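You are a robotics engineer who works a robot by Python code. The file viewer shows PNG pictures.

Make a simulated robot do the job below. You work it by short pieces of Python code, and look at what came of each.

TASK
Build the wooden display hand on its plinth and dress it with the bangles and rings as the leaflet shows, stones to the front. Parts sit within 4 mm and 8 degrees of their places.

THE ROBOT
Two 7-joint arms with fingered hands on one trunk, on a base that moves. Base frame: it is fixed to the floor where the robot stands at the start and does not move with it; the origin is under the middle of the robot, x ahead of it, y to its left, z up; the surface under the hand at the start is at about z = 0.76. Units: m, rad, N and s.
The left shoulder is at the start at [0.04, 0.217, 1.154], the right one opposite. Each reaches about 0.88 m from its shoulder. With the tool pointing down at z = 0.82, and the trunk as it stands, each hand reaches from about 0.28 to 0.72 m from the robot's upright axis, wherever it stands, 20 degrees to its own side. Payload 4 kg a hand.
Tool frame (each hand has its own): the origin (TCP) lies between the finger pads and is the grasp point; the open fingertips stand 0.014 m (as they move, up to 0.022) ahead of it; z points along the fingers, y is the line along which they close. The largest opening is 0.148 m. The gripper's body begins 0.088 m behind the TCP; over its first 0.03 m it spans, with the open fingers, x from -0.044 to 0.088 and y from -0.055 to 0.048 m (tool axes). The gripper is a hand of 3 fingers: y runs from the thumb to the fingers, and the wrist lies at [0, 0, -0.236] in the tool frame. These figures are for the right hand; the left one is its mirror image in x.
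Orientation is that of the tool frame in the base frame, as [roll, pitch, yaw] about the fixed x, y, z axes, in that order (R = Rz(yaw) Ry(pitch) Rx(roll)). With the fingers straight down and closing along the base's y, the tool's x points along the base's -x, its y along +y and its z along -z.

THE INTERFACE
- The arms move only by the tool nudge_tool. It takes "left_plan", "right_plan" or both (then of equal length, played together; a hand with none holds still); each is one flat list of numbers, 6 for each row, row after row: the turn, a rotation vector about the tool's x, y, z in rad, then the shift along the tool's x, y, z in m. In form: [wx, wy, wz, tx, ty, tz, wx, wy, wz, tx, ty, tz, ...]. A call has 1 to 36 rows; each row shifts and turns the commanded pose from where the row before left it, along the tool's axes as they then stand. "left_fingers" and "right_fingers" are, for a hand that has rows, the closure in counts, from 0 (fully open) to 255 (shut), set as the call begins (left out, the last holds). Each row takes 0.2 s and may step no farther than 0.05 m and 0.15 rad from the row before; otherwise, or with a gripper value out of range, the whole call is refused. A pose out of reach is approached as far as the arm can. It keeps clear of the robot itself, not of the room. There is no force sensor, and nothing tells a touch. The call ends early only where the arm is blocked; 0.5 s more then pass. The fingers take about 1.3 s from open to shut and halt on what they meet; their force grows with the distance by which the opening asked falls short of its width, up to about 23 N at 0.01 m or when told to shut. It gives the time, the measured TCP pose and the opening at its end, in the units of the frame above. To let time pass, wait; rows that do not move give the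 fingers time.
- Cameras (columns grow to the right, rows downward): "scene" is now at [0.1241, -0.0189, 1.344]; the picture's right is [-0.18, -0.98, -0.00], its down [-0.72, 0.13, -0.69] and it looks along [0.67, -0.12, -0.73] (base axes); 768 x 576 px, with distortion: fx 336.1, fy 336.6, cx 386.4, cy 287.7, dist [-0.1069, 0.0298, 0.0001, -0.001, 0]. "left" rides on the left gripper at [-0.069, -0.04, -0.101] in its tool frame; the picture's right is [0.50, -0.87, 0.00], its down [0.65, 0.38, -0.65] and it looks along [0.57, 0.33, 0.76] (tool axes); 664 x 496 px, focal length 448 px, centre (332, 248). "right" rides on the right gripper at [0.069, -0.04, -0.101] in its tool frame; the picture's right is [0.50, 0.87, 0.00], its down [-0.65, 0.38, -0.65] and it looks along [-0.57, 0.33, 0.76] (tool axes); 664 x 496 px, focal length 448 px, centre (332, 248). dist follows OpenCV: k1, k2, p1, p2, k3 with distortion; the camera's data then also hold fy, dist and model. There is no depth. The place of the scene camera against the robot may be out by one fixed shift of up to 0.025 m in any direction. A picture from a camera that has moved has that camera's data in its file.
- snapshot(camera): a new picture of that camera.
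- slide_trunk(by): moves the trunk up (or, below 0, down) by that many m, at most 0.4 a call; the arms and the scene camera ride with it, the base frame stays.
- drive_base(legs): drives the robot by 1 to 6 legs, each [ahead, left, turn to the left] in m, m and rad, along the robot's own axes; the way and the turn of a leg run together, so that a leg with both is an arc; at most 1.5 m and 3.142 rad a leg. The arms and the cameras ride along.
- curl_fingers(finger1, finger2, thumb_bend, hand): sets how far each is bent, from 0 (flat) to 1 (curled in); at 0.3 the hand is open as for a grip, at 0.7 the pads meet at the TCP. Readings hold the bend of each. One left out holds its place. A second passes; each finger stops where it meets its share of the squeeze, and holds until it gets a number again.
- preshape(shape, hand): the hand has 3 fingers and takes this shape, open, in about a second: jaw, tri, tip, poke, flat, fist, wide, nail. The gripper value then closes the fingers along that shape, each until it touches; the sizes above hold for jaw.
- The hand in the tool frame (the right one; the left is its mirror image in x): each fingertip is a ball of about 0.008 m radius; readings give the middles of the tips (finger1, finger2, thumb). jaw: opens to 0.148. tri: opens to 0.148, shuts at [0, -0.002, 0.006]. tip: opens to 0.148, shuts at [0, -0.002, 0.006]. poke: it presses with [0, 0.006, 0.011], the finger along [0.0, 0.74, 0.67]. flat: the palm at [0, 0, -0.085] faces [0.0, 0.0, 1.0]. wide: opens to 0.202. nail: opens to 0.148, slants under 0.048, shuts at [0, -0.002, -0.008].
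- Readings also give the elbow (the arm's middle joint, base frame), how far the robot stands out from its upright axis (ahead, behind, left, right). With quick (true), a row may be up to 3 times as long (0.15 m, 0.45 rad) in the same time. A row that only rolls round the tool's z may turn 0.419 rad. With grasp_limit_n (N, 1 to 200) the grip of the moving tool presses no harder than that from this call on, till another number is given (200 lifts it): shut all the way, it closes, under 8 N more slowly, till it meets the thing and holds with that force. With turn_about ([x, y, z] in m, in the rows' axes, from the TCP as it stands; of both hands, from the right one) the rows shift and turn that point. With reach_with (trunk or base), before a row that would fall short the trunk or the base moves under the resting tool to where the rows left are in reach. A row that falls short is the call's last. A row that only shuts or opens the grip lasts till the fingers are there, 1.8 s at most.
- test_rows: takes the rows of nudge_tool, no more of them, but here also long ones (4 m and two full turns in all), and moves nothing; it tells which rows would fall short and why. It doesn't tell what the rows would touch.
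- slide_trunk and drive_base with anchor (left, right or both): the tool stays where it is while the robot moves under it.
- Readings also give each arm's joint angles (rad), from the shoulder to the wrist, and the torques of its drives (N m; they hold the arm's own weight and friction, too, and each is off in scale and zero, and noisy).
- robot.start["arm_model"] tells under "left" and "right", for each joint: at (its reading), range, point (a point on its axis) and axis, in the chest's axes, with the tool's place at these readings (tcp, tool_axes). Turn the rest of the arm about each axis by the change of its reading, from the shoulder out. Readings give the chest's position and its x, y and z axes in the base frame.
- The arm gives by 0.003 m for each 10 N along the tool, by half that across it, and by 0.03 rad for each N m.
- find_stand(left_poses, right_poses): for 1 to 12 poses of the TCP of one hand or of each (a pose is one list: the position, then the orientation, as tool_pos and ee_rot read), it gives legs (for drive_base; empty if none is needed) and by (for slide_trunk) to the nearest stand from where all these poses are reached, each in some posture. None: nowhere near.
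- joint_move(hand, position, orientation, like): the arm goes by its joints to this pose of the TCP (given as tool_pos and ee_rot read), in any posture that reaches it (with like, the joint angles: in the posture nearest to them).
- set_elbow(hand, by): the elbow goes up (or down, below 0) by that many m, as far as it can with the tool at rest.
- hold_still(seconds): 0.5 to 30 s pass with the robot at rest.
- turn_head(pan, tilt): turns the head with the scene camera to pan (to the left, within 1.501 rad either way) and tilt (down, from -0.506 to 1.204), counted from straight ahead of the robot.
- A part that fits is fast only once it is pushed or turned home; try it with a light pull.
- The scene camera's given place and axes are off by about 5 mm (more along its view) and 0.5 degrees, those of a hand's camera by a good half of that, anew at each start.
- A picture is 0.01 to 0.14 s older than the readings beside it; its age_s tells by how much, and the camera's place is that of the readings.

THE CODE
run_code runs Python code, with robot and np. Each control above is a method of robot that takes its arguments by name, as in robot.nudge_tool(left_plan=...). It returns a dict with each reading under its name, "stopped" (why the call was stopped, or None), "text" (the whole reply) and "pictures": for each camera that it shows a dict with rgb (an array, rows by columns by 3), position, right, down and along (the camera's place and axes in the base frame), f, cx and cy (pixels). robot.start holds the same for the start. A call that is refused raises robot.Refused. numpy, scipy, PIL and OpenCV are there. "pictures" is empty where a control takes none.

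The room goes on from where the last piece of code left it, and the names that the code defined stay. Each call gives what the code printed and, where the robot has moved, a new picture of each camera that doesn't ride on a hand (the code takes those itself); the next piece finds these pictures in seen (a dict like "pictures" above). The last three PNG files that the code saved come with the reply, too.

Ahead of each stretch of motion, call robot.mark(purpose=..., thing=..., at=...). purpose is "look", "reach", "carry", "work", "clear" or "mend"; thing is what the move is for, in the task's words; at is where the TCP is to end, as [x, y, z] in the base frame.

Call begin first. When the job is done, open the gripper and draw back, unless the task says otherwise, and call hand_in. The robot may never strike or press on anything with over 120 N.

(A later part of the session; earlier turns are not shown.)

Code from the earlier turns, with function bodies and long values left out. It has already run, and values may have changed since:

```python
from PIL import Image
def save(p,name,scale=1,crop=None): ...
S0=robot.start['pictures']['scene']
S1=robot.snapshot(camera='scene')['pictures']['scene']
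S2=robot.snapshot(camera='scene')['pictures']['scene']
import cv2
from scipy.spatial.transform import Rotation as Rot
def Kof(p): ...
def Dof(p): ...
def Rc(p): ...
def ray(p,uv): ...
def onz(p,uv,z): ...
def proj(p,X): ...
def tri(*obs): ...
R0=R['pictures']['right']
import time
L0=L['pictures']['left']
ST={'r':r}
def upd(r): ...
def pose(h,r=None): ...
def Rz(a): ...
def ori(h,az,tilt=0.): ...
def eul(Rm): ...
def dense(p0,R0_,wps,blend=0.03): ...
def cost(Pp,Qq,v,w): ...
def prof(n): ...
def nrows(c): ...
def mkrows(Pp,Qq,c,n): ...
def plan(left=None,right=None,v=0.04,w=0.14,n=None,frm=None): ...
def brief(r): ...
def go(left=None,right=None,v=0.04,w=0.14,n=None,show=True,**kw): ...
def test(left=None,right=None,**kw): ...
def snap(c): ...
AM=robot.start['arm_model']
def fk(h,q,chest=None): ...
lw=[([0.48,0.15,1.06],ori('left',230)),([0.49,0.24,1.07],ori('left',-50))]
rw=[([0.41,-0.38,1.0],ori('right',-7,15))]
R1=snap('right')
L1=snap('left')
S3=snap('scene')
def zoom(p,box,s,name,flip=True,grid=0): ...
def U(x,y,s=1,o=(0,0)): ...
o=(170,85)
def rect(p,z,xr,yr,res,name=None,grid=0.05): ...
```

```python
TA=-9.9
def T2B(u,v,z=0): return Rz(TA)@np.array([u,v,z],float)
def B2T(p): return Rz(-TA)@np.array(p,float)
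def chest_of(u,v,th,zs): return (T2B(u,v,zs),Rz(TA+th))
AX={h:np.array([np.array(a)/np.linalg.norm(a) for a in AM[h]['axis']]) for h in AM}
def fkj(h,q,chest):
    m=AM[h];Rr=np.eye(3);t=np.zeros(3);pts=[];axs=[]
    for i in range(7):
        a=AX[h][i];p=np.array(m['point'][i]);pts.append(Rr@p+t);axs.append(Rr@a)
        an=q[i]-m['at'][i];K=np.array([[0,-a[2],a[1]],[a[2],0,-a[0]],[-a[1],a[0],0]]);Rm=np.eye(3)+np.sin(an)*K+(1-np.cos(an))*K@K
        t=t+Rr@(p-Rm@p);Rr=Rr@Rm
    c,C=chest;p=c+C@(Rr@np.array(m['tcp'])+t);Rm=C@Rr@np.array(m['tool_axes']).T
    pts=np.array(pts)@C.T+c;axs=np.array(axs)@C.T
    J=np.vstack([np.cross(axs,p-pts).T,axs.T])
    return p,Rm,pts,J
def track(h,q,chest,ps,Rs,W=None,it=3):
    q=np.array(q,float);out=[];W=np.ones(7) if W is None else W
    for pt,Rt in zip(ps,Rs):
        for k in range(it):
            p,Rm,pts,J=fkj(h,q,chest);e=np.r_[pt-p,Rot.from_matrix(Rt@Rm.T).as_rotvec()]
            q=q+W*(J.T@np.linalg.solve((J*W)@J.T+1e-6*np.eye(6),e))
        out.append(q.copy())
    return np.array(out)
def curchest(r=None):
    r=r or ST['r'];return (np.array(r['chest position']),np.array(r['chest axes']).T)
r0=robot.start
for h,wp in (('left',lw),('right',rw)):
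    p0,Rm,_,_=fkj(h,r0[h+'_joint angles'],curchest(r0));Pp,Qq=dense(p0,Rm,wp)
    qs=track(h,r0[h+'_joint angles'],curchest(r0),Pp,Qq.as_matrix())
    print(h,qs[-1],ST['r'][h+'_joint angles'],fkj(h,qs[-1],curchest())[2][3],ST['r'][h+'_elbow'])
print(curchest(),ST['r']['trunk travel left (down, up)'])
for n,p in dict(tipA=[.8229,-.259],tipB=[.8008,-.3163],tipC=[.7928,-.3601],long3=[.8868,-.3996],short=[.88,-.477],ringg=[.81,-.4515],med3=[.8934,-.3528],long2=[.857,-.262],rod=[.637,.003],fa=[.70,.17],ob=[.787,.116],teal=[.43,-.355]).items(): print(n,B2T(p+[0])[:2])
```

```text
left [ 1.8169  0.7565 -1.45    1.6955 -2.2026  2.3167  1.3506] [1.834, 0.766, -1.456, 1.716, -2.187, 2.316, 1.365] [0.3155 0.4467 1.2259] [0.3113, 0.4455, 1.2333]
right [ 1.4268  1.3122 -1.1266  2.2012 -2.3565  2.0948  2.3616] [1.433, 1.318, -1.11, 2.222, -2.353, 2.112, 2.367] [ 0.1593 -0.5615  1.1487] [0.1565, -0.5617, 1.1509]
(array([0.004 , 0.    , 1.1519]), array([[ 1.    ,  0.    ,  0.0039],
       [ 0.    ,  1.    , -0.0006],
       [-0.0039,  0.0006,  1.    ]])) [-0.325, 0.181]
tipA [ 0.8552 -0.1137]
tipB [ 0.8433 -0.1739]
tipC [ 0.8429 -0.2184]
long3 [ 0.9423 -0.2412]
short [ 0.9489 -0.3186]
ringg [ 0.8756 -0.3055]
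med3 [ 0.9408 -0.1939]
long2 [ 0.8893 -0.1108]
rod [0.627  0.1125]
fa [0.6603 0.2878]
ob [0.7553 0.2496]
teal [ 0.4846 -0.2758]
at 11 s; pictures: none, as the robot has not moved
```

```python
RNG={h:np.array(AM[h]['range']) for h in AM}
LT0=np.array([0.7045,-0.146,1.022]);LT1=np.array([0.6526,-0.560,1.022])
def segd(a,b,c,d,n=25):
    P=a+np.linspace(0,1,n)[:,None]*(b-a);e=d-c;t=np.clip((P-c)@e/(e@e),0,1)
    return np.linalg.norm(P-(c+t[:,None]*e),axis=1).min()
def leafclear(pts): return min(segd(pts[3],pts[5],LT0,LT1),segd(pts[1],pts[3],LT0,LT1))
def margin(h,q): return np.minimum(q-RNG[h][:,0],RNG[h][:,1]-q)
def oriT(h,az,tilt=0): return ori(h,az+TA,tilt)
def ik(h,q,chest,pt,Rt,it=60):
    q=np.array(q,float)
    for k in range(it):
        p,Rm,pts,J=fkj(h,q,chest);e=np.r_[pt-p,Rot.from_matrix(Rt@Rm.T).as_rotvec()*0.3];J=J.copy();J[3:]*=0.3
        if np.linalg.norm(e)<1e-4: return q,True
        dq=J.T@np.linalg.solve(J@J.T+2e-4*np.eye(6),e);q=q+dq*min(1,0.3/np.abs(dq).max())
    return q,False
def sweep(h,q,chest,pt,Rt,step=0.06,n=45):
    q,ok=ik(h,q,chest,pt,Rt)
    if not ok: return []
    res=[q]
    for sg in (1,-1):
        qq=q.copy();prev=None
        for i in range(n):
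            J=fkj(h,qq,chest)[3];nv=np.linalg.svd(J)[2][-1]
            if prev is None: nv=nv*np.sign(nv[2])*sg
            elif nv@prev<0: nv=-nv
            prev=nv;qq,ok=ik(h,qq+step*nv,chest,pt,Rt,8)
            if not ok: break
            res.append(qq)
    return res
def uaxis(th): 
    t=np.radians(th);return 0.406-0.025-(0.128*np.cos(t)+0.078*np.sin(t)+0.08)
RTH=lambda az: Rz(-7.2)@Rot.from_euler('x',-35,degrees=True).as_matrix()@ori('right',az)
TG=dict(short=(T2B(.949,-.319,.79),oriT('right',30)),long3=(T2B(.942,-.241,.805),oriT('right',30)),tipC=(T2B(.843,-.218,.785),oriT('right',30)),ring=(T2B(.876,-.305,.78),oriT('right',30)),top=(T2B(.627,.11,1.11),oriT('right',30)),thumb=(T2B(.627,.2,.99),RTH(30)),ob=(T2B(.755,.25,.775),oriT('right',30)),teal=(T2B(.485,-.276,.775),oriT('right',30)))
print(RTH(30)[:,2])
q0=np.array(ST['r']['right_joint angles'])
t0=time.time()
for th in (45,60,72):
  for vs in (-0.2,-0.12):
    for zs in (1.2,1.27):
        t=np.radians(th);va=vs-0.035*np.sin(t)+0.217*np.cos(t);ch=chest_of(uaxis(th),va,th,zs)
        s='th%d vs%.2f zs%.2f: '%(th,vs,zs)
        for n,(pt,Rt) in TG.items():
            res=[q for q in sweep('right',[1.6,1.0,-1.2,1.6,-2.0,2.0,0.5],ch,pt,Rt,0.15,12) if margin('right',q)[:6].min()>0.08]
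            if not res: s+=n+' X | ';continue
            cl=[leafclear(fkj('right',q,ch)[2]) for q in res]
            s+='%s n%d q4=%.2f cl%.3f | '%(n,len(res),res[0][3],max(cl))
        print(s)
print(time.time()-t0)
```

```text
[-0.0719 -0.5691 -0.8192]
th45 vs-0.20 zs1.20: short X | long3 n19 q4=0.61 cl0.108 | tipC n22 q4=1.35 cl0.077 | ring n22 q4=1.08 cl0.081 | top n15 q4=1.81 cl0.352 | thumb n10 q4=0.89 cl0.316 | ob n15 q4=0.28 cl0.166 | teal X | 
th45 vs-0.20 zs1.27: short X | long3 X | tipC n23 q4=1.18 cl0.089 | ring n23 q4=0.87 cl0.094 | top n16 q4=1.88 cl0.358 | thumb n12 q4=0.84 cl0.336 | ob X | teal X | 
th45 vs-0.12 zs1.20: short X | long3 n20 q4=0.41 cl0.093 | tipC n22 q4=1.30 cl0.072 | ring n21 q4=0.92 cl0.077 | top n15 q4=2.02 cl0.347 | thumb n12 q4=1.37 cl0.340 | ob n15 q4=1.02 cl0.157 | teal X | 
th45 vs-0.12 zs1.27: short X | long3 X | tipC n22 q4=1.13 cl0.085 | ring n21 q4=0.65 cl0.085 | top n17 q4=2.10 cl0.356 | thumb n13 q4=1.34 cl0.357 | ob n15 q4=0.78 cl0.177 | teal X | 
th60 vs-0.20 zs1.20: short n19 q4=0.83 cl0.119 | long3 n21 q4=1.02 cl0.130 | tipC n22 q4=1.56 cl0.095 | ring n21 q4=1.33 cl0.108 | top n14 q4=1.92 cl0.323 | thumb n10 q4=1.04 cl0.304 | ob n15 q4=0.77 cl0.142 | teal X | 
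th60 vs-0.20 zs1.27: short n19 q4=0.52 cl0.124 | long3 n21 q4=0.82 cl0.150 | tipC n20 q4=1.41 cl0.097 | ring n18 q4=1.16 cl0.110 | top n16 q4=1.99 cl0.352 | thumb n13 q4=0.99 cl0.334 | ob n15 q4=0.33 cl0.167 | teal X | 
th60 vs-0.12 zs1.20: short n15 q4=0.58 cl0.108 | long3 n19 q4=0.93 cl0.123 | tipC n25 q4=1.51 cl0.098 | ring n25 q4=1.20 cl0.106 | top n14 q4=2.13 cl0.304 | thumb n11 q4=1.49 cl0.313 | ob n16 q4=1.22 cl0.157 | teal X | 
th60 vs-0.12 zs1.27: short X | long3 n18 q4=0.70 cl0.144 | tipC n18 q4=1.36 cl0.095 | ring n14 q4=1.01 cl0.108 | top n17 q4=2.22 cl0.344 | thumb n13 q4=1.45 cl0.342 | ob n16 q4=1.03 cl0.177 | teal X | 
th72 vs-0.20 zs1.20: short n25 q4=1.07 cl0.156 | long3 n25 q4=1.22 cl0.168 | tipC n25 q4=1.69 cl0.107 | ring n25 q4=1.48 cl0.124 | top n14 q4=1.98 cl0.295 | thumb n10 q4=1.13 cl0.287 | ob n16 q4=0.94 cl0.143 | teal X | 
th72 vs-0.20 zs1.27: short n10 q4=0.86 cl0.158 | long3 n16 q4=1.05 cl0.168 | tipC n18 q4=1.54 cl0.108 | ring n12 q4=1.32 cl0.126 | top n17 q4=2.06 cl0.337 | thumb n12 q4=1.08 cl0.322 | ob n16 q4=0.67 cl0.161 | teal X | 
th72 vs-0.12 zs1.20: short n25 q4=0.89 cl0.146 | long3 n25 q4=1.14 cl0.167 | tipC n25 q4=1.65 cl0.106 | ring n25 q4=1.36 cl0.120 | top n14 q4=2.21 cl0.269 | thumb n11 q4=1.55 cl0.293 | ob n17 q4=1.34 cl0.163 | teal X | 
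th72 vs-0.12 zs1.27: short n3 q4=0.62 cl0.079 | long3 n10 q4=0.97 cl0.169 | tipC n16 q4=1.50 cl0.108 | ring n7 q4=1.19 cl0.124 | top n18 q4=2.29 cl0.312 | thumb n13 q4=1.52 cl0.327 | ob n17 q4=1.16 cl0.185 | teal X | 
1.869988203048706
at 11 s; pictures: none, as the robot has not moved
```

```python
a=rect(R0,0.771,(0.37,0.49),(-0.42,-0.29),0.0002,grid=0.02)
b=rect(S3,0.771,(0.37,0.49),(-0.42,-0.29),0.0002,grid=0.02)
Image.fromarray(np.hstack([a,b])).save('a.png')
a=rect(L1,0.771,(0.73,0.85),(0.05,0.18),0.0002,grid=0.02)
b=rect(R0,0.771,(0.73,0.85),(0.05,0.18),0.0002,grid=0.02)
Image.fromarray(np.hstack([a,b])).save('b.png')
o=(170,85)
print('rod top',tri((L1,U(1215,374,6,o)),(R0,(625/1.5,570/1.5))))
print('fa top',tri((L1,U(243,1055,6,o)),(R0,(717/1.5,590/1.5))))
print('pl FL',tri((L1,U(1098,1297,6,o)),(R0,(716/1.5,452/1.5))))
print('pl FR',tri((L1,U(899/2,450/2)),(R0,(583/1.5,369/1.5))))
print('pl BR',tri((L1,U(1250,548,6,o)),(R0,(492/1.5,452/1.5))))
print('leaf BL',tri((L1,U(955/2,435/2)),(R0,(518/1.5,300/1.5))))
```

```text
rod top (array([0.6365, 0.0065, 0.9117]), [0.001, 0.001])
fa top (array([0.6961, 0.1718, 0.8472]), [0.0012, 0.0012])
pl FL (array([0.5877, 0.091 , 0.7935]), [0.0015, 0.0015])
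pl FR (array([ 0.5676, -0.0652,  0.7936]), [0.0007, 0.0007])
pl BR (array([ 0.6833, -0.0809,  0.7953]), [0.002, 0.002])
leaf BL (array([ 0.5571, -0.131 ,  0.7611]), [0.0004, 0.0004])
at 11 s; pictures: a.png, b.png
```

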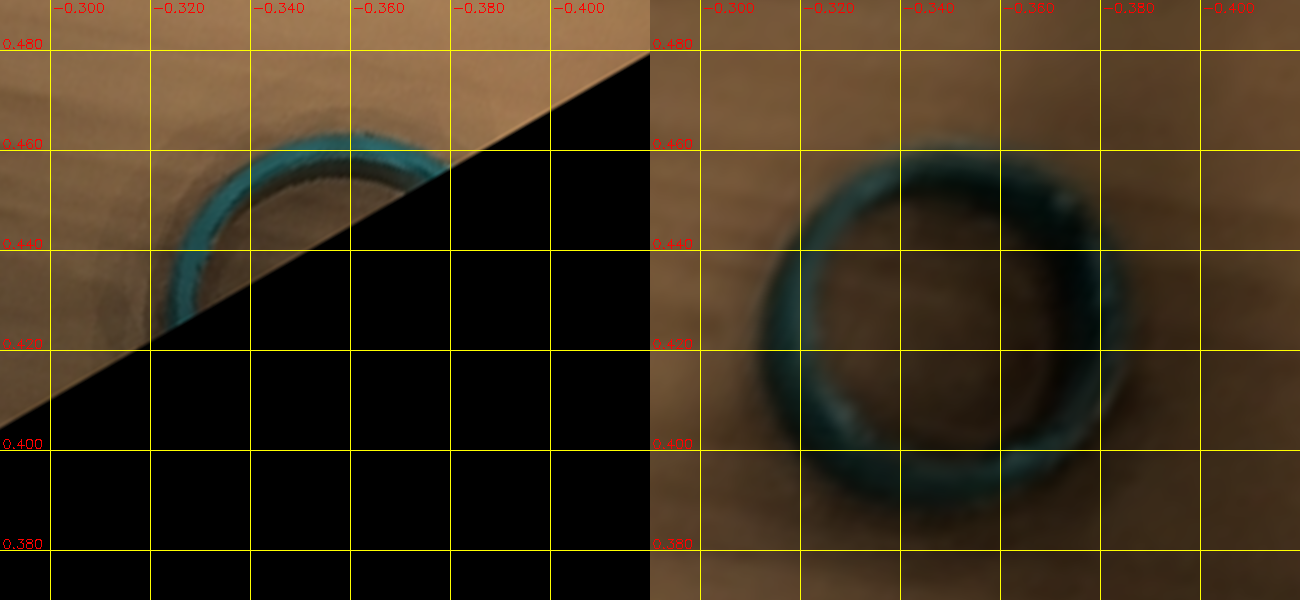

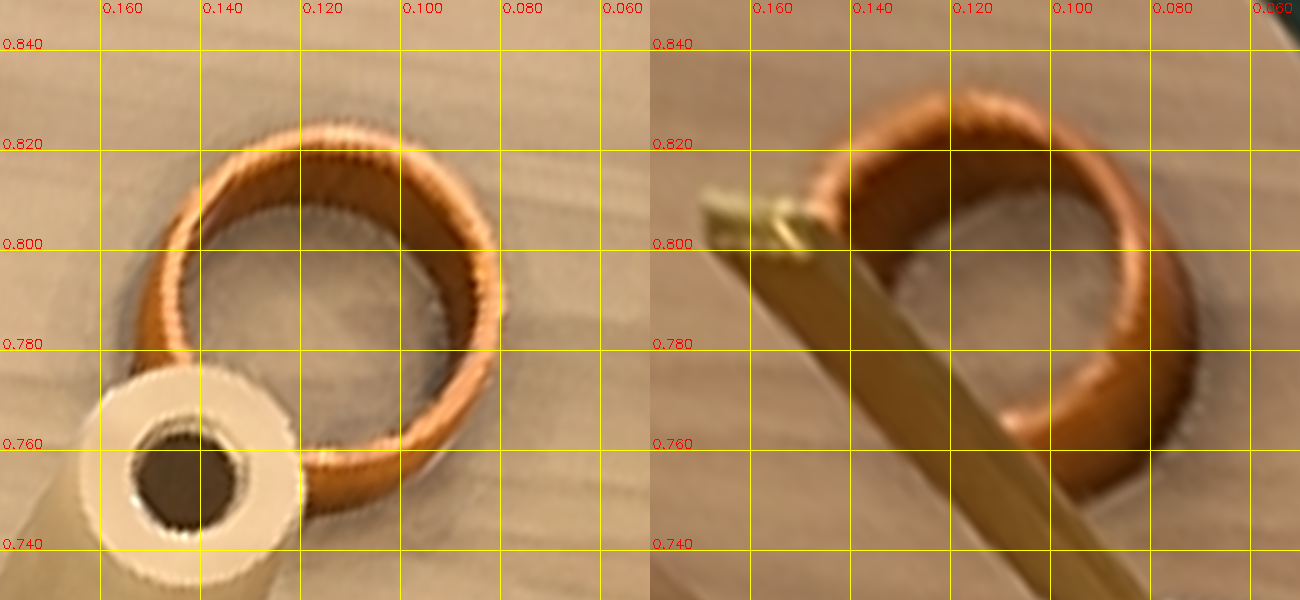

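```python
robot.mark(purpose="reach", thing="teal bangle", at=[0.429,-0.357,0.782])
r=go(right=[([0.429,-0.357,0.83],ori('right',15))],right_fingers=80)
print(r['right_fingertips'],r['right_bend'])
R2=snap('right');zoom(R2,(0,0,664,496),2,'r.png')
print(robot.snapshot(camera='right')['text'])
```

```text
t=12.6 stopped=None
 left p=[0.488  0.2403 1.0708] rot=[ 3.14   0.002 -0.345] w=0.1481 q=[ 1.83  0.77 -1.46  1.72 -2.19  2.32  1.37] el=[0.311 0.446 1.233]
 right p=[ 0.4289 -0.3575  0.83  ] rot=[-3.14  -0.001  2.883] w=0.1017 q=[ 1.15  1.13 -1.29  1.95 -2.37  1.86  2.04] el=[ 0.21  -0.533  1.084]
[[0.0502, 0.0292, 0.0059], [-0.0508, 0.0295, 0.0059], [-0.0004, -0.0583, 0.0061]] [0.43, 0.43, 0.43]
taken
at 13 s; pictures: scene, r.png
```

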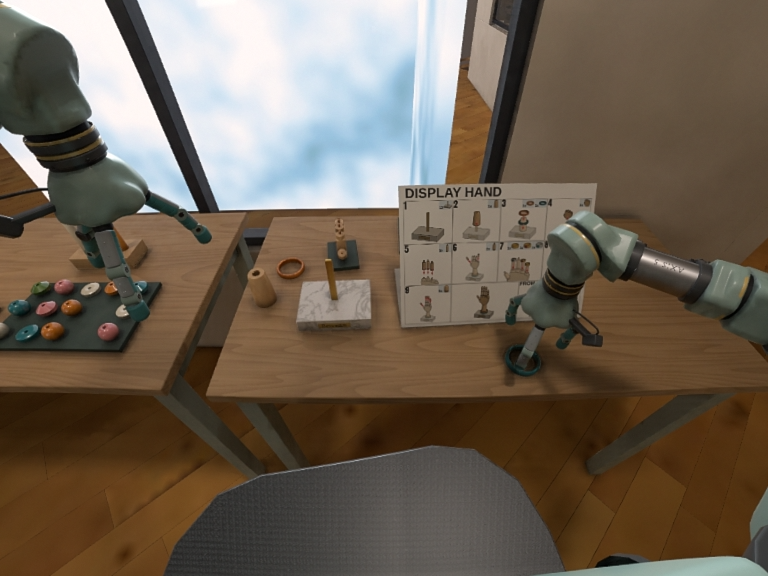

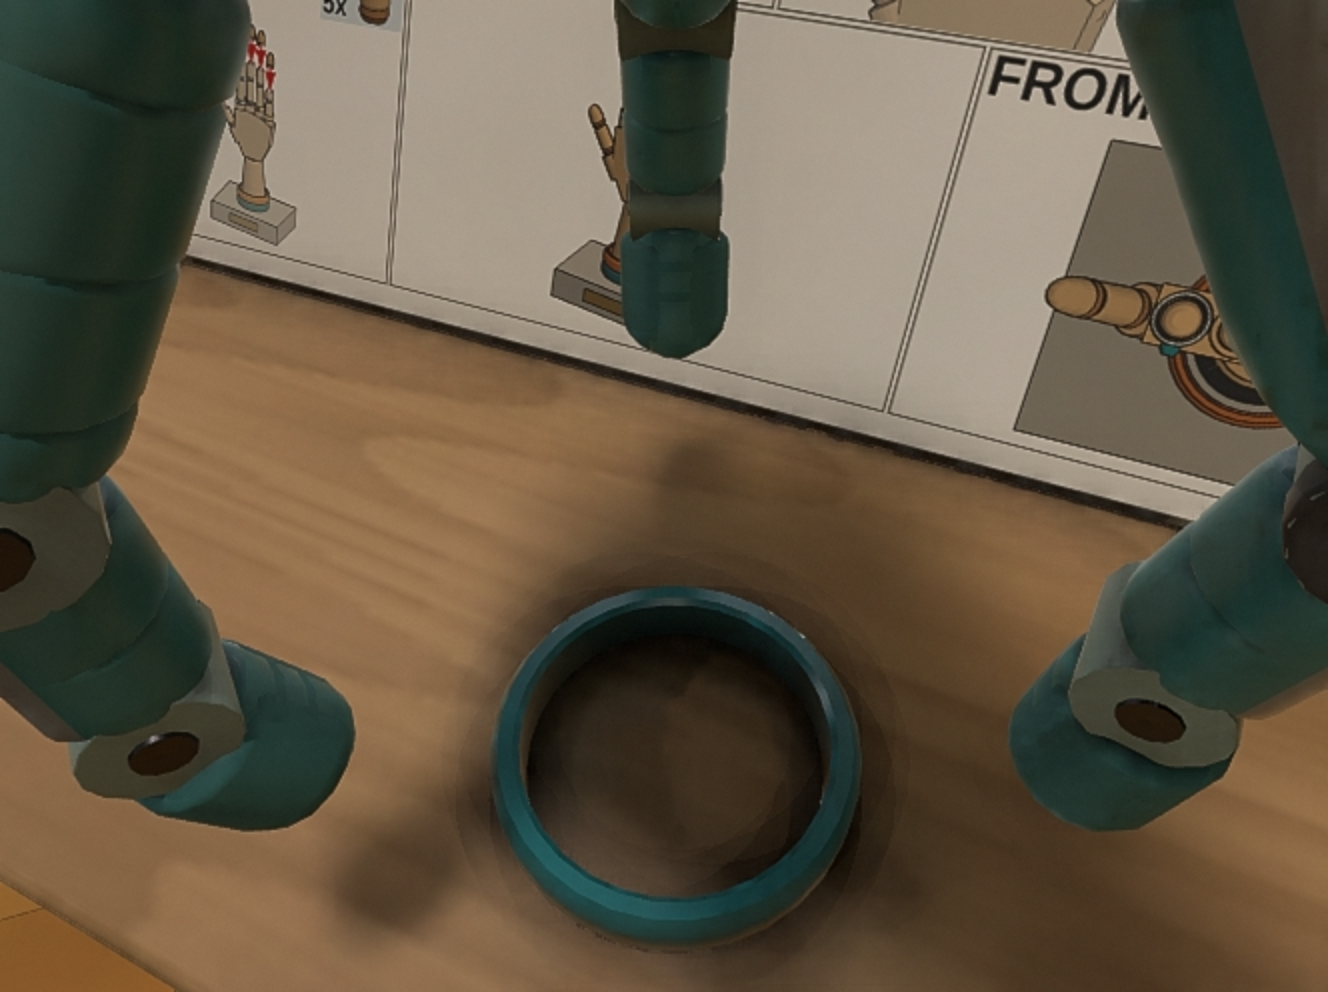

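```python
# picture bank: name -> (camera kind, picture)
BANK={'R0':('right',R0),'R1':('right',R1),'R2':('right',R2),'L1':('left',L1),'S0':('scene',S0),'S1':('scene',S1),'S2':('scene',S2),'S3':('scene',S3)}
CAL={'right':np.zeros(6),'left':np.zeros(6),'scene':np.zeros(6)}
def corr(p,kind,c=None,extra=None):
    c=CAL[kind] if c is None else c
    if extra is not None: c=c+extra
    Rm=Rc(p);u,_,vt=np.linalg.svd(Rm);Rm=u@vt
    q=dict(p);R2_=Rm@Rot.from_rotvec(c[3:]).as_matrix()
    q['position']=np.array(p['position'])+Rm@c[:3];q['right'],q['down'],q['along']=R2_.T
    return q
def pproj(p,X):
    c=(np.atleast_2d(X)-p['position'])@Rc(p);x=c[:,0]/c[:,2];y=c[:,1]/c[:,2]
    if 'dist' in p:
        k1,k2,p1,p2,k3=p['dist'];r2=x*x+y*y;d=1+k1*r2+k2*r2*r2+k3*r2**3
        x,y=x*d+2*p1*x*y+p2*(r2+2*x*x),y*d+p1*(r2+2*y*y)+2*p2*x*y
    return np.stack([p['f']*x+p['cx'],p.get('fy',p['f'])*y+p['cy']],1)
def plrect(p,O,e1,e2,w,h,res):
    a,b=np.meshgrid(np.arange(0,w,res),np.arange(0,h,res));Pts=O+a[...,None]*e1+b[...,None]*e2
    uv=(pproj(p,Pts.reshape(-1,3))-0.5).reshape(a.shape+(2,)).astype(np.float32)
    dep=((Pts-p['position'])@p['along'])
    im=cv2.remap(p['rgb'],uv[...,0],uv[...,1],cv2.INTER_CUBIC);im[dep<0.02]=0
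    return im
def handmask(im):
    f=im.astype(int);m=((f[...,1]>f[...,0]+3)|(f.sum(-1)<10)).astype(np.uint8)
    return m
def planematch(names,O,e1,e2,w,h,res,win=14,srch=14,thr=0.8,step=24,blur=1.0):
    ps={n:corr(BANK[n][1],BANK[n][0]) for n in names}
    ims={n:plrect(ps[n],O,e1,e2,w,h,res) for n in names}
    G={};M={}
    for n in names:
        g=cv2.cvtColor(ims[n],cv2.COLOR_RGB2GRAY).astype(np.float32);G[n]=cv2.GaussianBlur(g,(0,0),blur)-cv2.GaussianBlur(g,(0,0),8)
        M[n]=cv2.dilate(cv2.morphologyEx(handmask(ims[n]),cv2.MORPH_OPEN,np.ones((9,9))),np.ones((2*win+7,2*win+7)))
    tr=[];used=np.zeros_like(M[names[0]])
    for i,ref in enumerate(names[:-1]):
        cs=cv2.goodFeaturesToTrack(G[ref],300,0.03,step,mask=((M[ref]==0)&(used==0)).astype(np.uint8),blockSize=11)
        if cs is None: continue
        for x,y in cs[:,0].astype(int):
            m=win+srch
            if x<m or y<m or x>=G[ref].shape[1]-m or y>=G[ref].shape[0]-m: continue
            T=G[ref][y-win:y+win+1,x-win:x+win+1];X=O+x*res*e1+y*res*e2;ob={ref:pproj(ps[ref],X)[0]}
            for n in names[i+1:]:
                if M[n][y,x]: continue
                C=cv2.matchTemplate(G[n][y-m:y+m+1,x-m:x+m+1],T,cv2.TM_CCOEFF_NORMED);j,k=np.unravel_index(C.argmax(),C.shape)
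                if C.max()<thr or j in (0,2*srch) or k in (0,2*srch): continue
                H=np.array([[C[j,k+1]+C[j,k-1]-2*C[j,k],(C[j+1,k+1]+C[j-1,k-1]-C[j+1,k-1]-C[j-1,k+1])/4],[0,C[j+1,k]+C[j-1,k]-2*C[j,k]]]);H[1,0]=H[0,1]
                ev=np.linalg.eigvalsh(-H)
                if ev[0]<0.15*ev[1]: continue
                d=-np.linalg.solve(H,[(C[j,k+1]-C[j,k-1])/2,(C[j+1,k]-C[j-1,k])/2])
                ob[n]=pproj(ps[n],O+(x+k-srch+d[0])*res*e1+(y+j-srch+d[1])*res*e2)[0]
            if len(ob)>1: tr.append((X,ob));cv2.circle(used,(int(x),int(y)),step,1,-1)
    return tr,ims
LO=np.array([0.7045,-0.146,1.021]);le1=LT1-LT0;le1/=np.linalg.norm(le1);le2=np.array([0.5571,-0.131,0.7611])-LO;le2-=le1*(le1@le2);le2/=np.linalg.norm(le2)
TRL,ims=planematch(['R1','R2','R0','L1','S3','S0','S1'],LO,le1,le2,0.42,0.31,0.0006,srch=20,thr=0.72,blur=1.3)
from collections import Counter
print(len(TRL),Counter(n for X,o in TRL for n in o))
Image.fromarray(np.vstack([np.hstack([ims['R1'],ims['R2']]),np.hstack([ims['R0'],ims['L1']])])).save('a.png')
```

```text
127 Counter({'S3': 119, 'S0': 95, 'R1': 87, 'S1': 84, 'R0': 67, 'L1': 44, 'R2': 10})
at 13 s; pictures: a.png
```

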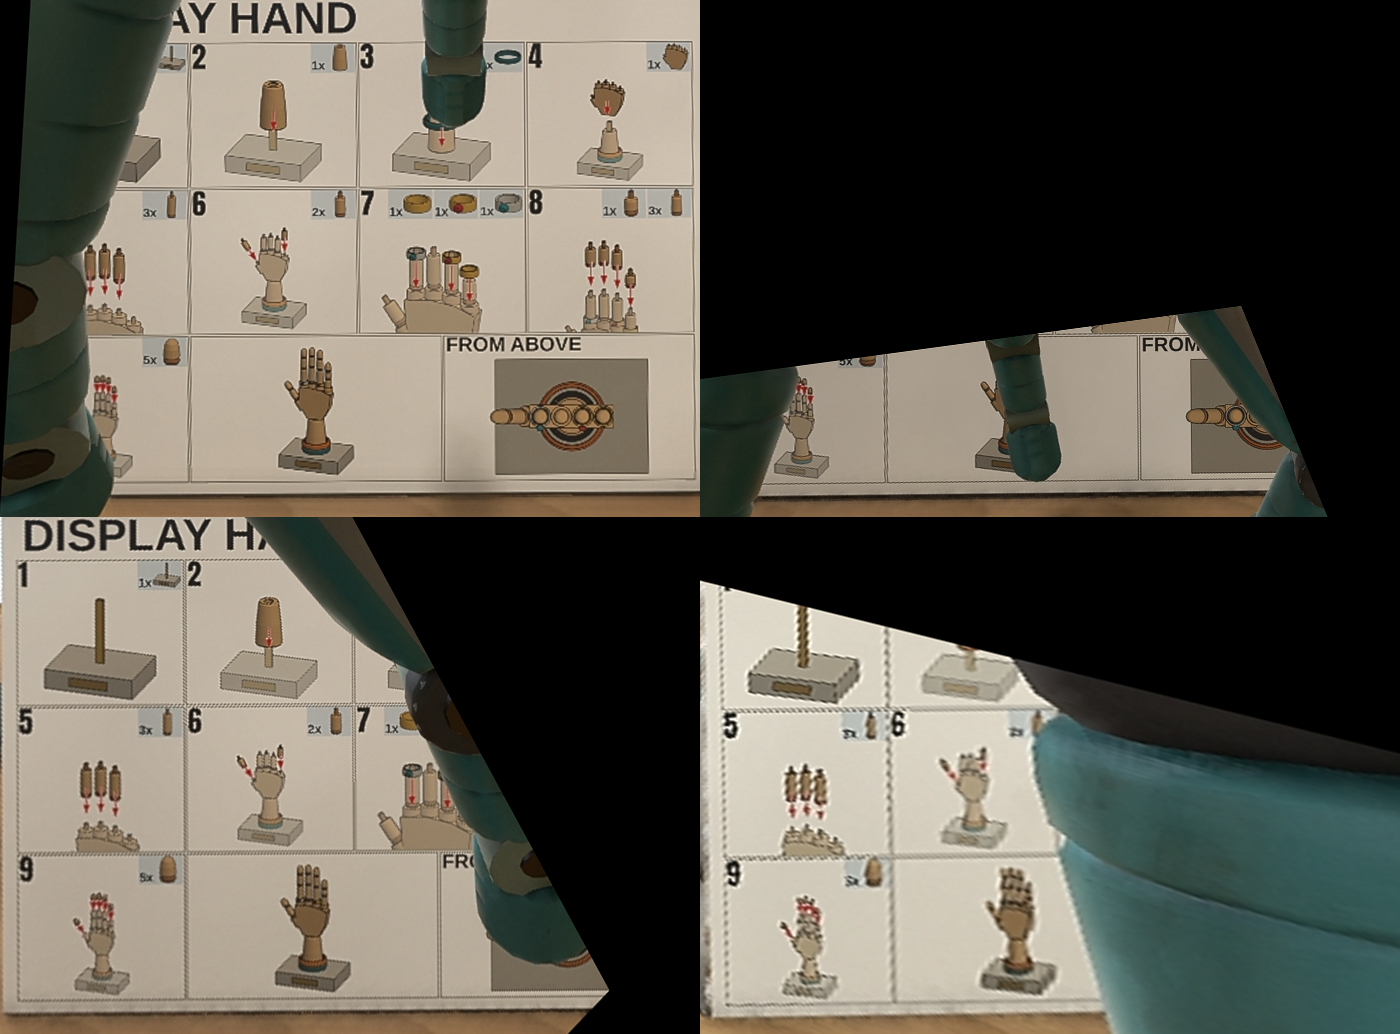

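```python
from scipy.sparse import lil_matrix
ex,ey,ez=np.eye(3)
TRT,ims=planematch(['R2','L1','R1','R0'],np.array([0.33,-0.65,0.762]),ex,ey,0.62,0.95,0.0008,win=22,srch=10,thr=0.8,step=30,blur=1.5)
print(len(TRT),Counter(n for X,o in TRT for n in o))
TRP,ims=planematch(['L1','R0'],np.array([0.55,-0.1,0.793]),ex,ey,0.18,0.22,0.0005,win=16,srch=14,thr=0.75,step=20,blur=1.5)
print(len(TRP),Counter(n for X,o in TRP for n in o))
EXTRA={}
def BA(groups,sig_pose=(0.0004,0.001),tips=None,verbose=True):
    """groups: list of (kind,tracks); kind 'z' common height, 'plane' common plane, 'free'"""
    names=sorted({n for k,tr in groups for X,o in tr for n in o});ni={n:i for i,n in enumerate(names)}
    kinds=['right','left','scene'];Xs=np.array([X for k,tr in groups for X,o in tr]);gi=np.array([g for g,(k,tr) in enumerate(groups) for _ in tr])
    obs={n:([],[]) for n in names};j=0
    for k,tr in groups:
        for X,o in tr:
            for n,uv in o.items(): obs[n][0].append(j);obs[n][1].append(uv)
            j+=1
    obs={n:(np.array(a),np.array(b)) for n,(a,b) in obs.items()}
    pl0=[];fr=[]
    for g,(k,tr) in enumerate(groups):
        Xg=Xs[gi==g];c=Xg.mean(0);vt=np.linalg.svd(Xg-c)[2] if k=='plane' else np.eye(3);fr.append((c,vt))
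    n0=18;n1=n0+6*len(names);n2=n1+3*len(groups)
    x0=np.r_[np.concatenate([CAL[k] for k in kinds]),np.zeros(n2-n0),Xs.ravel()]
    def res(x,sp=False):
        X=x[n2:].reshape(-1,3);out=[];S=[]
        for n in names:
            kd,p=BANK[n];ki=kinds.index(kd)*6;i=n0+6*ni[n];idx,uv=obs[n]
            out.append(((pproj(corr(p,kd,x[ki:ki+6],x[i:i+6]),X[idx])-uv)/0.35).ravel())
            if sp: S+=[list(range(ki,ki+6))+list(range(i,i+6))+[n2+3*a,n2+3*a+1,n2+3*a+2] for a in idx for _ in (0,1)]
        for g,(k,tr) in enumerate(groups):
            if k=='free': continue
            idx=np.where(gi==g)[0];c,vt=fr[g];l=(X[idx]-c)@vt.T;a=x[n1+3*g:n1+3*g+3]
            out.append((l[:,2]-a[0]-((a[1]*l[:,0]+a[2]*l[:,1]) if k=='plane' else 0))/0.0001)
            if sp: S+=[list(range(n1+3*g,n1+3*g+3))+[n2+3*a_,n2+3*a_+1,n2+3*a_+2] for a_ in idx]
        pri=np.r_[[0.002]*3,[0.004]*3,[0.002]*3,[0.004]*3,[0.012]*3,[0.007]*3]
        for n in names: pri=np.r_[pri,([0.003]*3+[0.003]*3) if BANK[n][0]=='scene' else [sig_pose[0]]*3+[sig_pose[1]]*3]
        pri=np.r_[pri,np.ones(n2-n1)];z=x[:n2]/pri
        out.append(np.sign(z)*np.sqrt(np.maximum((1+z*z/2/2.25)**2-1,0)*2.25))
        if sp:
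            S+=[[i] for i in range(n2)];M=lil_matrix((len(S),len(x)),dtype=int)
            for i,s in enumerate(S): M[i,s]=1
            return M
        return np.concatenate(out)
    from scipy.optimize._numdiff import approx_derivative,group_columns
    import scipy.sparse as sps, scipy.sparse.linalg as spl
    Sp=res(x0,True).tocsr();gr=group_columns(Sp);x=x0.copy()
    for it in range(12):
        f=res(x);J=approx_derivative(res,x,method='2-point',abs_step=1e-7,sparsity=(Sp,gr)).tocsr()
        w=1/np.sqrt(1+(f/1.5)**2) if it<6 else np.r_[1/(1+(f[:-n2]/2.5)**2),1/np.sqrt(1+(f[-n2:]/1.5)**2)]
        H=(J.T@sps.diags(w)@J).tocsc()+1e-3*sps.eye(len(x));x=x-spl.spsolve(H.tocsc(),J.T@(w*f))
    lu=spl.splu(H.tocsc());sd=np.sqrt([lu.solve(np.eye(1,len(x),i)[0])[i] for i in range(n2)])
    X=x[n2:].reshape(-1,3)
    for i,k in enumerate(kinds):
        CAL[k]=x[6*i:6*i+6].copy()
        if verbose: print(k,CAL[k]*1000,'+-',np.round(sd[6*i:6*i+6]*1000,1))
    for n in names:
        i=n0+6*ni[n];EXTRA[n]=x[i:i+6].copy();kd,p=BANK[n];idx,uv=obs[n]
        e=np.linalg.norm(pproj(corr(p,kd,None,EXTRA[n]),X[idx])-uv,axis=1)
        if verbose: print(n,len(idx),'med %.2f'%np.median(e),np.round(EXTRA[n]*1000,1))
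    for g,(k,tr) in enumerate(groups):
        if k=='z' and verbose: print('z',g,fr[g][0][2]+x[n1+3*g],'+-',sd[n1+3*g])
    return [X[gi==g] for g in range(len(groups))]
XX=BA([('plane',TRL),('z',TRT),('z',TRP)])
```

```text
0 Counter()
29 Counter({'L1': 29, 'R0': 29})
code16:21: RuntimeWarning: Mean of empty slice.
  Xg=Xs[gi==g];c=Xg.mean(0);vt=np.linalg.svd(Xg-c)[2] if k=='plane' else np.eye(3);fr.append((c,vt))
numpy/_core/_methods.py:136: RuntimeWarning: invalid value encountered in divide
  ret = um.true_divide(
right [-0.4123 -3.5557 -0.3864 -0.3535  3.37    0.4837] +- [1.  1.1 1.1 1.5 1.8 1.7]
left [ 0.0117  0.2659 -1.7218  2.1854  0.2931  3.2616] +- [1.5 1.4 1.5 2.  2.  2.2]
scene [  5.04    -6.8268 -12.3093  -4.2807  -1.2839   0.9746] +- [2.3 2.5 2.2 2.7 2.7 2.5]
L1 73 med 0.06 [ 0.   0.  -0.1  0.1  0.   0.2]
R0 96 med 0.04 [-0.2 -0.   0.1  0.5 -0.3 -0.2]
R1 87 med 0.06 [ 0.3 -0.   0.  -0.2  0.7 -1.2]
R2 10 med 0.17 [-0.1 -0.1 -0.1 -0.2 -0.1  1.4]
S0 95 med 0.09 [-0.8  0.7 -1.5 -1.1 -0.6  0.3]
S1 84 med 0.07 [ 1.9 -2.1  1.9  0.9  0.7  0.1]
S3 119 med 0.10 [-0.8  1.  -1.2 -0.5 -0.4 -0.2]
z 1 nan +- 0.9998996540246727
z 2 0.7938222809150546 +- 0.001607570117426577
at 13 s; pictures: none, as the robot has not moved
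```

```python
def C(name): return corr(BANK[name][1],BANK[name][0],None,EXTRA.get(name))
def circ(c,rad,ax=(0,0,1),n=72):
    ax=np.array(ax,float);ax/=np.linalg.norm(ax);a=np.cross(ax,[0.3,0.9,0.1]);a/=np.linalg.norm(a);b=np.cross(ax,a);t=np.linspace(0,2*np.pi,n+1)
    return np.array(c)+rad*(np.cos(t)[:,None]*a+np.sin(t)[:,None]*b)
def ball(p,c,rad): return circ(c,rad,np.array(c)-p['position'])
def over(p,curves,box=(0,0,664,496),s=2,name=None,flip=True,gain=1):
    im=np.array(zoom(p,box,s,None,flip));H,W=p['rgb'].shape[:2]
    if gain!=1: im=(255*(im/255.)**(1/gain)).astype(np.uint8)
    cols=[(255,0,0),(0,255,0),(0,120,255),(255,255,0),(255,0,255)]
    for i,cv in enumerate(curves):
        col=cols[i%5]
        if isinstance(cv,tuple): cv,col=cv[0],cols[cv[1]]
        uv=pproj(p,cv)
        if flip: uv=np.array([W,H])-uv
        uv=(uv-box[:2])*s-0.5
        if len(uv)==1: cv2.drawMarker(im,tuple(int(round(v)) for v in uv[0]),col,cv2.MARKER_CROSS,9,1)
        else: cv2.polylines(im,[np.round(uv*16).astype(np.int32)],False,col,1,cv2.LINE_AA,4)
    if name: Image.fromarray(im).save(name)
    return im
def tipsB(h,r=None):
    r=r or ST['r'];p,Rm=pose(h,r);return p+np.array(r[h+'_fingertips'])@Rm.T
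p=C('R2')
c=onz(p,U(676,750,2),0.774);print(c)
over(p,[(ball(p,t,0.008),0) for t in tipsB('right')]+[(circ(c,0.030),1),(circ(c,0.033),1),(circ(c-[0,0,0.012],0.030),2)],(60,100,620,490),3,'a.png',gain=1.4)
print('leaflet bottom edge z',tri((C('L1'),U(955/2,435/2)),(C('R0'),(518/1.5,300/1.5))))
print('plinth bottom',tri((C('L1'),U(1090,1400,6,(170,85))),(C('R0'),(706/1.5,421/1.5))))
zoom(R0,(160,100,380,290),7,'b.png')
```

```text
[ 0.4209 -0.3619  0.774 ]
leaflet bottom edge z (array([ 0.5554, -0.1314,  0.7585]), [0.0013, 0.0013])
plinth bottom (array([0.5867, 0.0903, 0.7545]), [0.0013, 0.0013])
at 13 s; pictures: a.png, b.png
```

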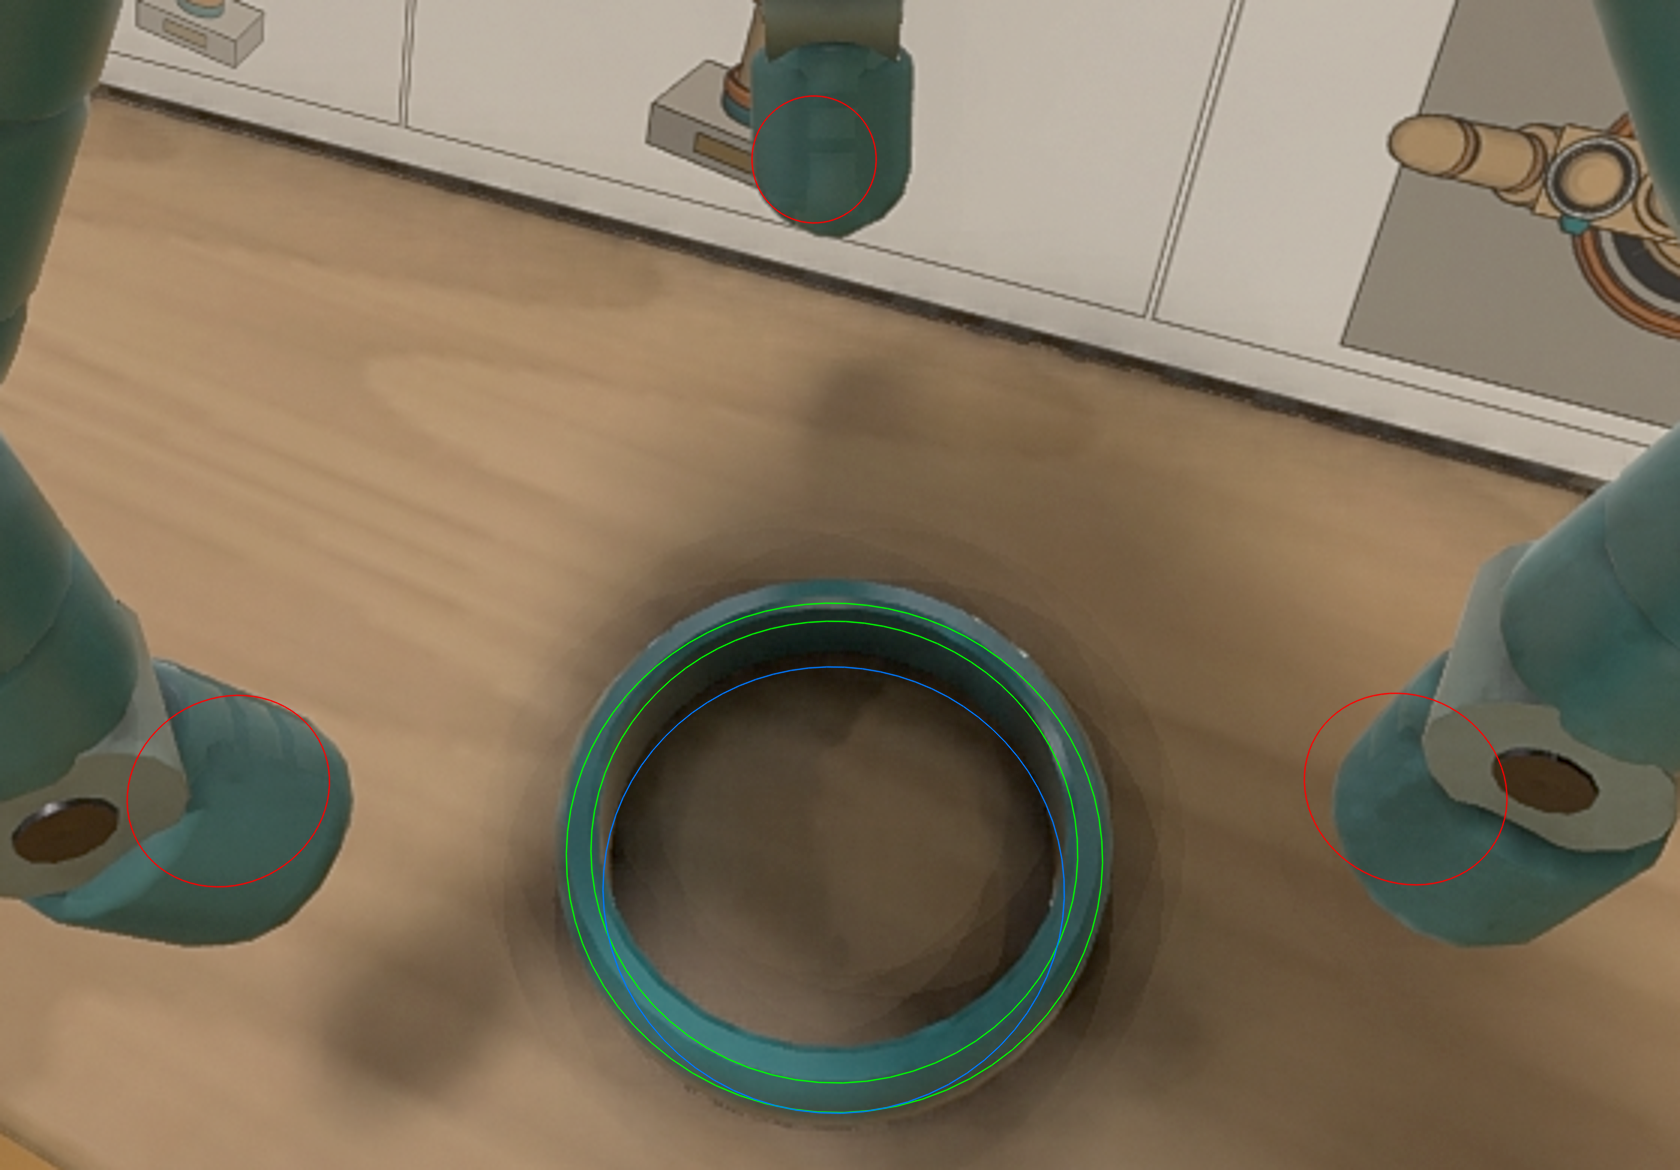

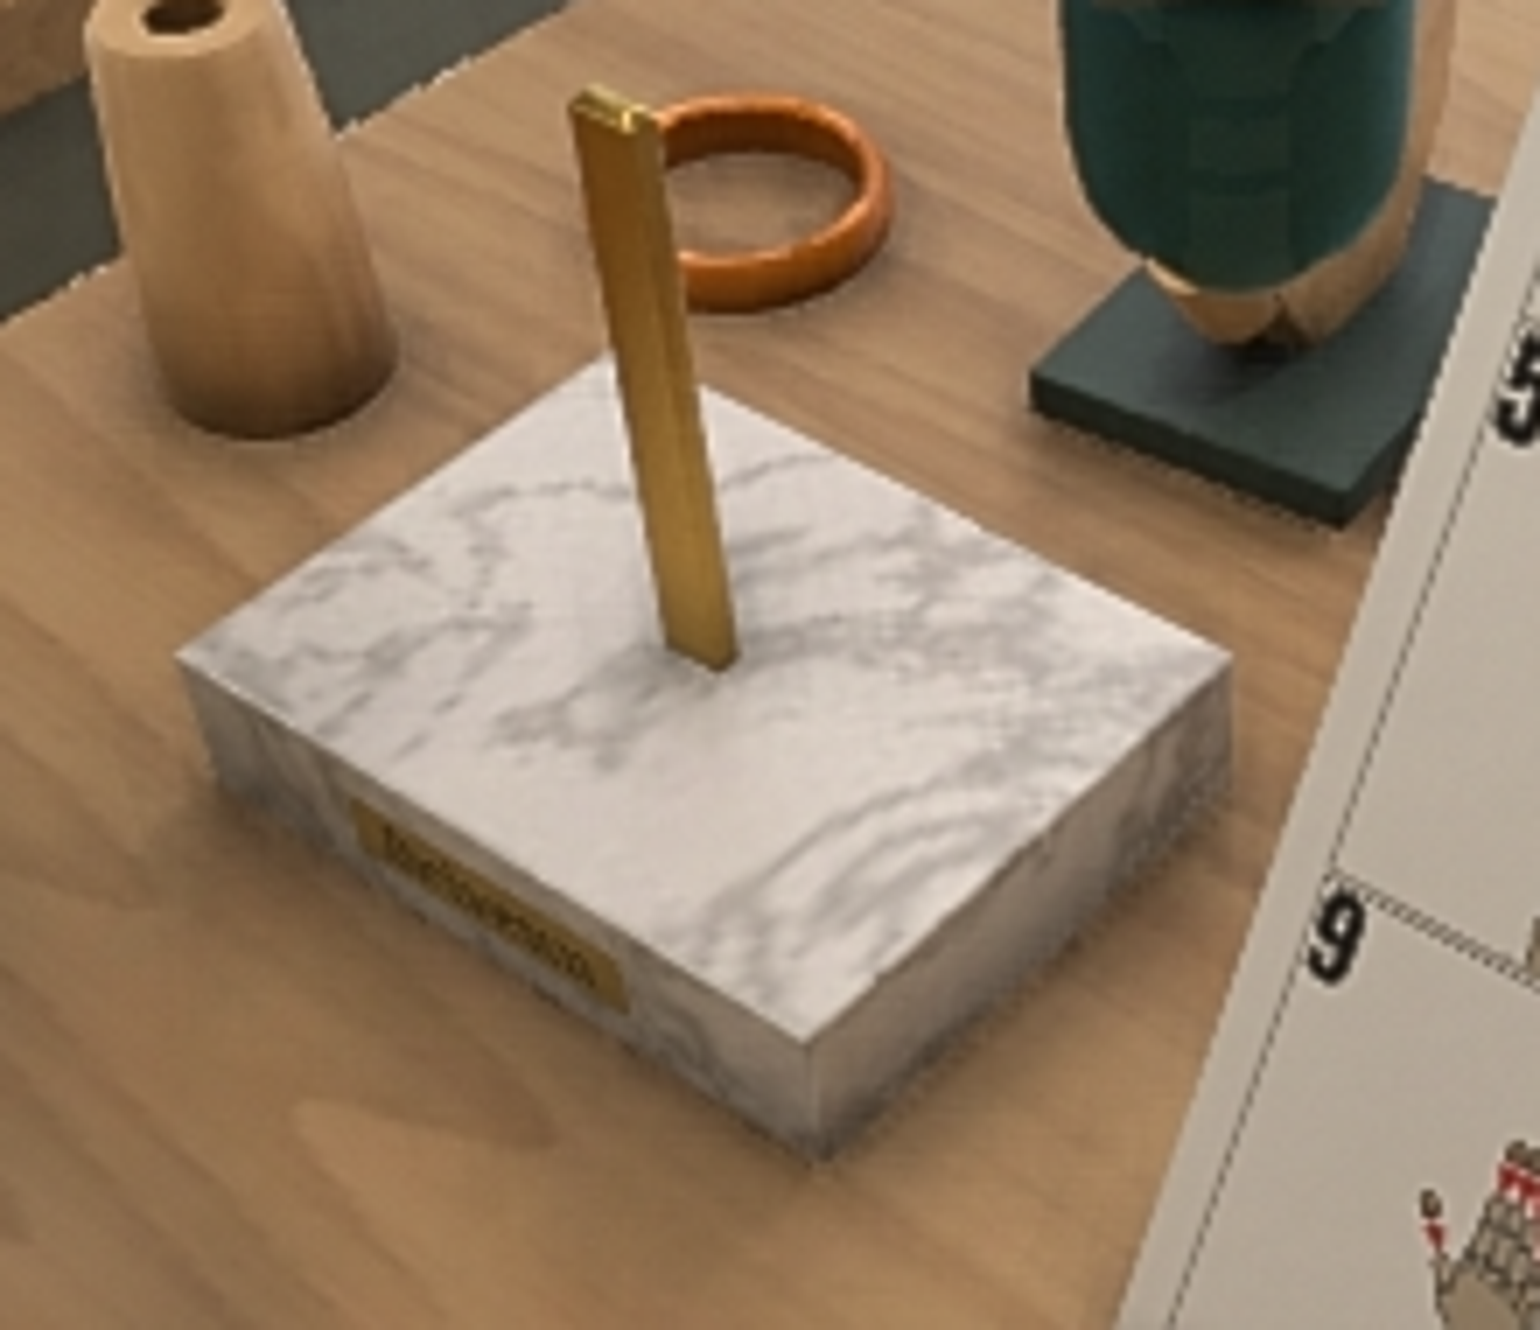

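```python
import inspect
# fingertip symmetry constraint: lateral shift of tool-fixed points at two depths
TIPC={'right':[],'left':[]}
def symobs(p,r,h):
    "centre column of the far finger, from its silhouette"
    q=corr(p,h,np.zeros(6));t=tipsB(h,r);d=(t-q['position'])@q['along'];i=int(np.argmax(d));uv=pproj(q,t[i])[0]
    f=p['rgb'].astype(float);g=f[...,1]-f[...,0];cs=[]
    for y in range(int(uv[1])-2,int(uv[1])+12):
        row=g[y];c=int(uv[0]);th=(np.median(row[c-8:c+8])+np.median(np.r_[row[c-50:c-40],row[c+40:c+50]]))/2
        a=c
        while row[a]>th: a-=1
        b=c
        while row[b]>th: b+=1
        cs.append(((a+(th-row[a])/(row[a+1]-row[a]))+(b-(th-row[b])/(row[b-1]-row[b])))/2+0.5)
    return np.median(cs)-uv[0],d[i],np.std(cs)
print(symobs(R2,ST['r'],'right'),symobs(L1,ST['r'],'left'),symobs(L0,robot.start,'left'),symobs(R0,robot.start,'right'))
def zscan(a,b,xr,yr,zs,res=0.0006):
    out=[]
    for z in zs:
        ims=[plrect(C(n),np.array([xr[0],yr[0],z]),ex,ey,xr[1]-xr[0],yr[1]-yr[0],res) for n in (a,b)]
        m=cv2.dilate(handmask(ims[0])|handmask(ims[1]),np.ones((25,25)))==0
        G=[cv2.cvtColor(i,cv2.COLOR_RGB2GRAY).astype(np.float32) for i in ims];G=[cv2.GaussianBlur(g,(0,0),1.2)-cv2.GaussianBlur(g,(0,0),5) for g in G]
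        out.append(np.corrcoef(G[0][m],G[1][m])[0,1])
    return zs[int(np.argmax(out))],max(out)
zs=np.arange(0.752,0.772,0.0005)
print(zscan('R2','R0',(0.44,0.52),(-0.31,-0.24),zs),zscan('R2','R1',(0.47,0.515),(-0.42,-0.28),zs),zscan('L1','R0',(0.45,0.54),(-0.12,0.15),zs),zscan('L1','R0',(0.6,0.66),(0.12,0.2),zs))
```

```text
(np.float64(-5.640846239763675), np.float64(0.17272705916548434), np.float64(0.1543708723522823)) (np.float64(-4.738923010664166), np.float64(0.18699526822206092), np.float64(3.467645926617914)) (np.float64(2.267109484290529), np.float64(0.18557168571264487), np.float64(0.038860260958869644)) (np.float64(-1.5232642524148332), np.float64(0.1882968827212528), np.float64(0.05983674040350887))
(np.float64(0.7569999999999995), np.float64(0.9243094498038256)) (np.float64(0.7574999999999994), np.float64(0.7211104687131369)) (np.float64(0.7569999999999995), np.float64(0.9460265778870205)) (np.float64(0.7654999999999985), np.float64(0.6301247192009255))
at 13 s; pictures: none, as the robot has not moved
```

```python
def camtool(p,pp,Rm): 
    return Rm.T@(p['position']-pp),Rot.from_matrix(Rm.T@Rc(p)).as_rotvec()
print('R0',camtool(R0,*pose('right',robot.start)))
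print('R1',camtool(R1,np.array([0.4085,-0.3778,1.0013]),Rot.from_euler('xyz',[3.005,0.227,2.478]).as_matrix()))
print('R2',camtool(R2,*pose('right')))
print('L0',camtool(L0,*pose('left',robot.start)))
print('L1',camtool(L1,*pose('left')))
a=snap('left');b=snap('right');print(camtool(a,*pose('left')),camtool(b,*pose('right')))
print(a['position'],L1['position'],b['position'],R2['position'])
print(np.abs(b['rgb'].astype(int)-R2['rgb']).mean())
print(robot.start['text'][:200]); print(ST['r']['text'])
```

```text
R0 (array([ 0.07  , -0.0391, -0.1027]), array([-0.647 , -0.3731,  0.9998]))
R1 (array([ 0.0675, -0.0405, -0.103 ]), array([-0.6445, -0.3719,  1.0025]))
R2 (array([ 0.0686, -0.0396, -0.1032]), array([-0.6456, -0.3725,  1.0017]))
L0 (array([-0.0672, -0.0396, -0.1007]), array([-0.644 ,  0.3736, -1.0004]))
L1 (array([-0.0683, -0.0397, -0.1017]), array([-0.6445,  0.3734, -1.0027]))
(array([-0.0683, -0.0397, -0.1017]), array([-0.6446,  0.3734, -1.0024])) (array([ 0.0686, -0.0396, -0.1032]), array([-0.6456, -0.3725,  1.0017]))
[0.4374 0.3008 1.1726] [0.4374 0.3008 1.1726] [ 0.3526 -0.3781  0.9333] [ 0.3526 -0.3781  0.9333]
7.79650557876668
time_s: 0.0
left_tool_pos: [0.4502, 0.0479, 1.0374]
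left_ee_rot: [3.141, 0.0, -3.141]
left_width: 0.1481
left_shape: jaw
left_bend: [0.3, 0.3, 0.3]
left_fingertips: [[-0.0712, 0.0413, 0.0055], [0.0711
time_s: 12.6
left_tool_pos: [0.488, 0.2403, 1.0708]
left_ee_rot: [3.14, 0.002, -0.345]
left_width: 0.1481
left_shape: jaw
left_bend: [0.3, 0.3, 0.3]
left_fingertips: [[-0.0712, 0.0413, 0.0055], [0.0711, 0.0414, 0.0061], [-0.0001, -0.0825, 0.006]]
left_joint angles: [1.834, 0.766, -1.456, 1.717, -2.187, 2.318, 1.367]
left_joint torques: [16.99, -1.33, 6.73, -0.88, 0.02, -0.06, 0.03]
left_elbow: [0.3113, 0.4455, 1.2333]
right_tool_pos: [0.4289, -0.3575, 0.83]
right_ee_rot: [-3.14, -0.001, 2.883]
right_width: 0.1017
right_shape: jaw
right_bend: [0.43, 0.43, 0.43]
right_fingertips: [[0.0502, 0.0292, 0.0059], [-0.0508, 0.0295, 0.0059], [-0.0004, -0.0583, 0.0061]]
right_joint angles: [1.147, 1.127, -1.293, 1.95, -2.372, 1.862, 2.039]
right_joint torques: [11.39, 4.64, 7.24, 1.37, -0.1, 0.07, -0.03]
right_elbow: [0.2104, -0.5333, 1.0844]
right joints allow a turn about the tool's z of: [1.396, -5.236]
trunk travel left (down, up): [-0.325, 0.181]
robot x, y, heading: [0.0025, 0.0021, 0.001]
stands out: [0.553, 0.276, 0.518, 0.607]
chest position: [0.005, -0.0007, 1.1542]
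chest axes: [[1.0, -0.0001, -0.0043], [0.0001, 1.0, 0.0006], [0.0043, -0.0006, 1.0]]
head pan, tilt: [-0.175, 0.799]
at 13 s; pictures: none, as the robot has not moved
```

```python
MNT={'right':camtool(b,*pose('right')),'left':camtool(a,*pose('left'))}
def toolof(p,h):
    Rm=Rc(p);u,_,vt=np.linalg.svd(Rm);Rm=(u@vt)@Rot.from_rotvec(MNT[h][1]).as_matrix().T
    return p['position']-Rm@MNT[h][0],Rm
def camc(h,X): return Rot.from_rotvec(MNT[h][1]).as_matrix().T@(np.array(X)-MNT[h][0])
Xl=camc('left',[0.0711,0.0414,0.006]);print('left far tip expected col',332+448.4*Xl[0]/Xl[2],Xl)
row=L0['rgb'][375].astype(int);print([(i,int(row[i,1]-row[i,0])) for i in list(range(303,311))+list(range(352,360))])
Xr=camc('right',[-0.0508,0.0295,0.0059]);print(Xr)
import re
src_BA=None
LINC=[]
_BA=BA
```

```text
left far tip expected col 329.97503494323945 [-0.0008  0.0516  0.1869]
[(303, -39), (304, -39), (305, -34), (306, -17), (307, 16), (308, 43), (309, 55), (310, 59), (352, 32), (353, 30), (354, 24), (355, 9), (356, -17), (357, -36), (358, -43), (359, -43)]
[0.0002 0.033  0.1727]
at 13 s; pictures: none, as the robot has not moved
```

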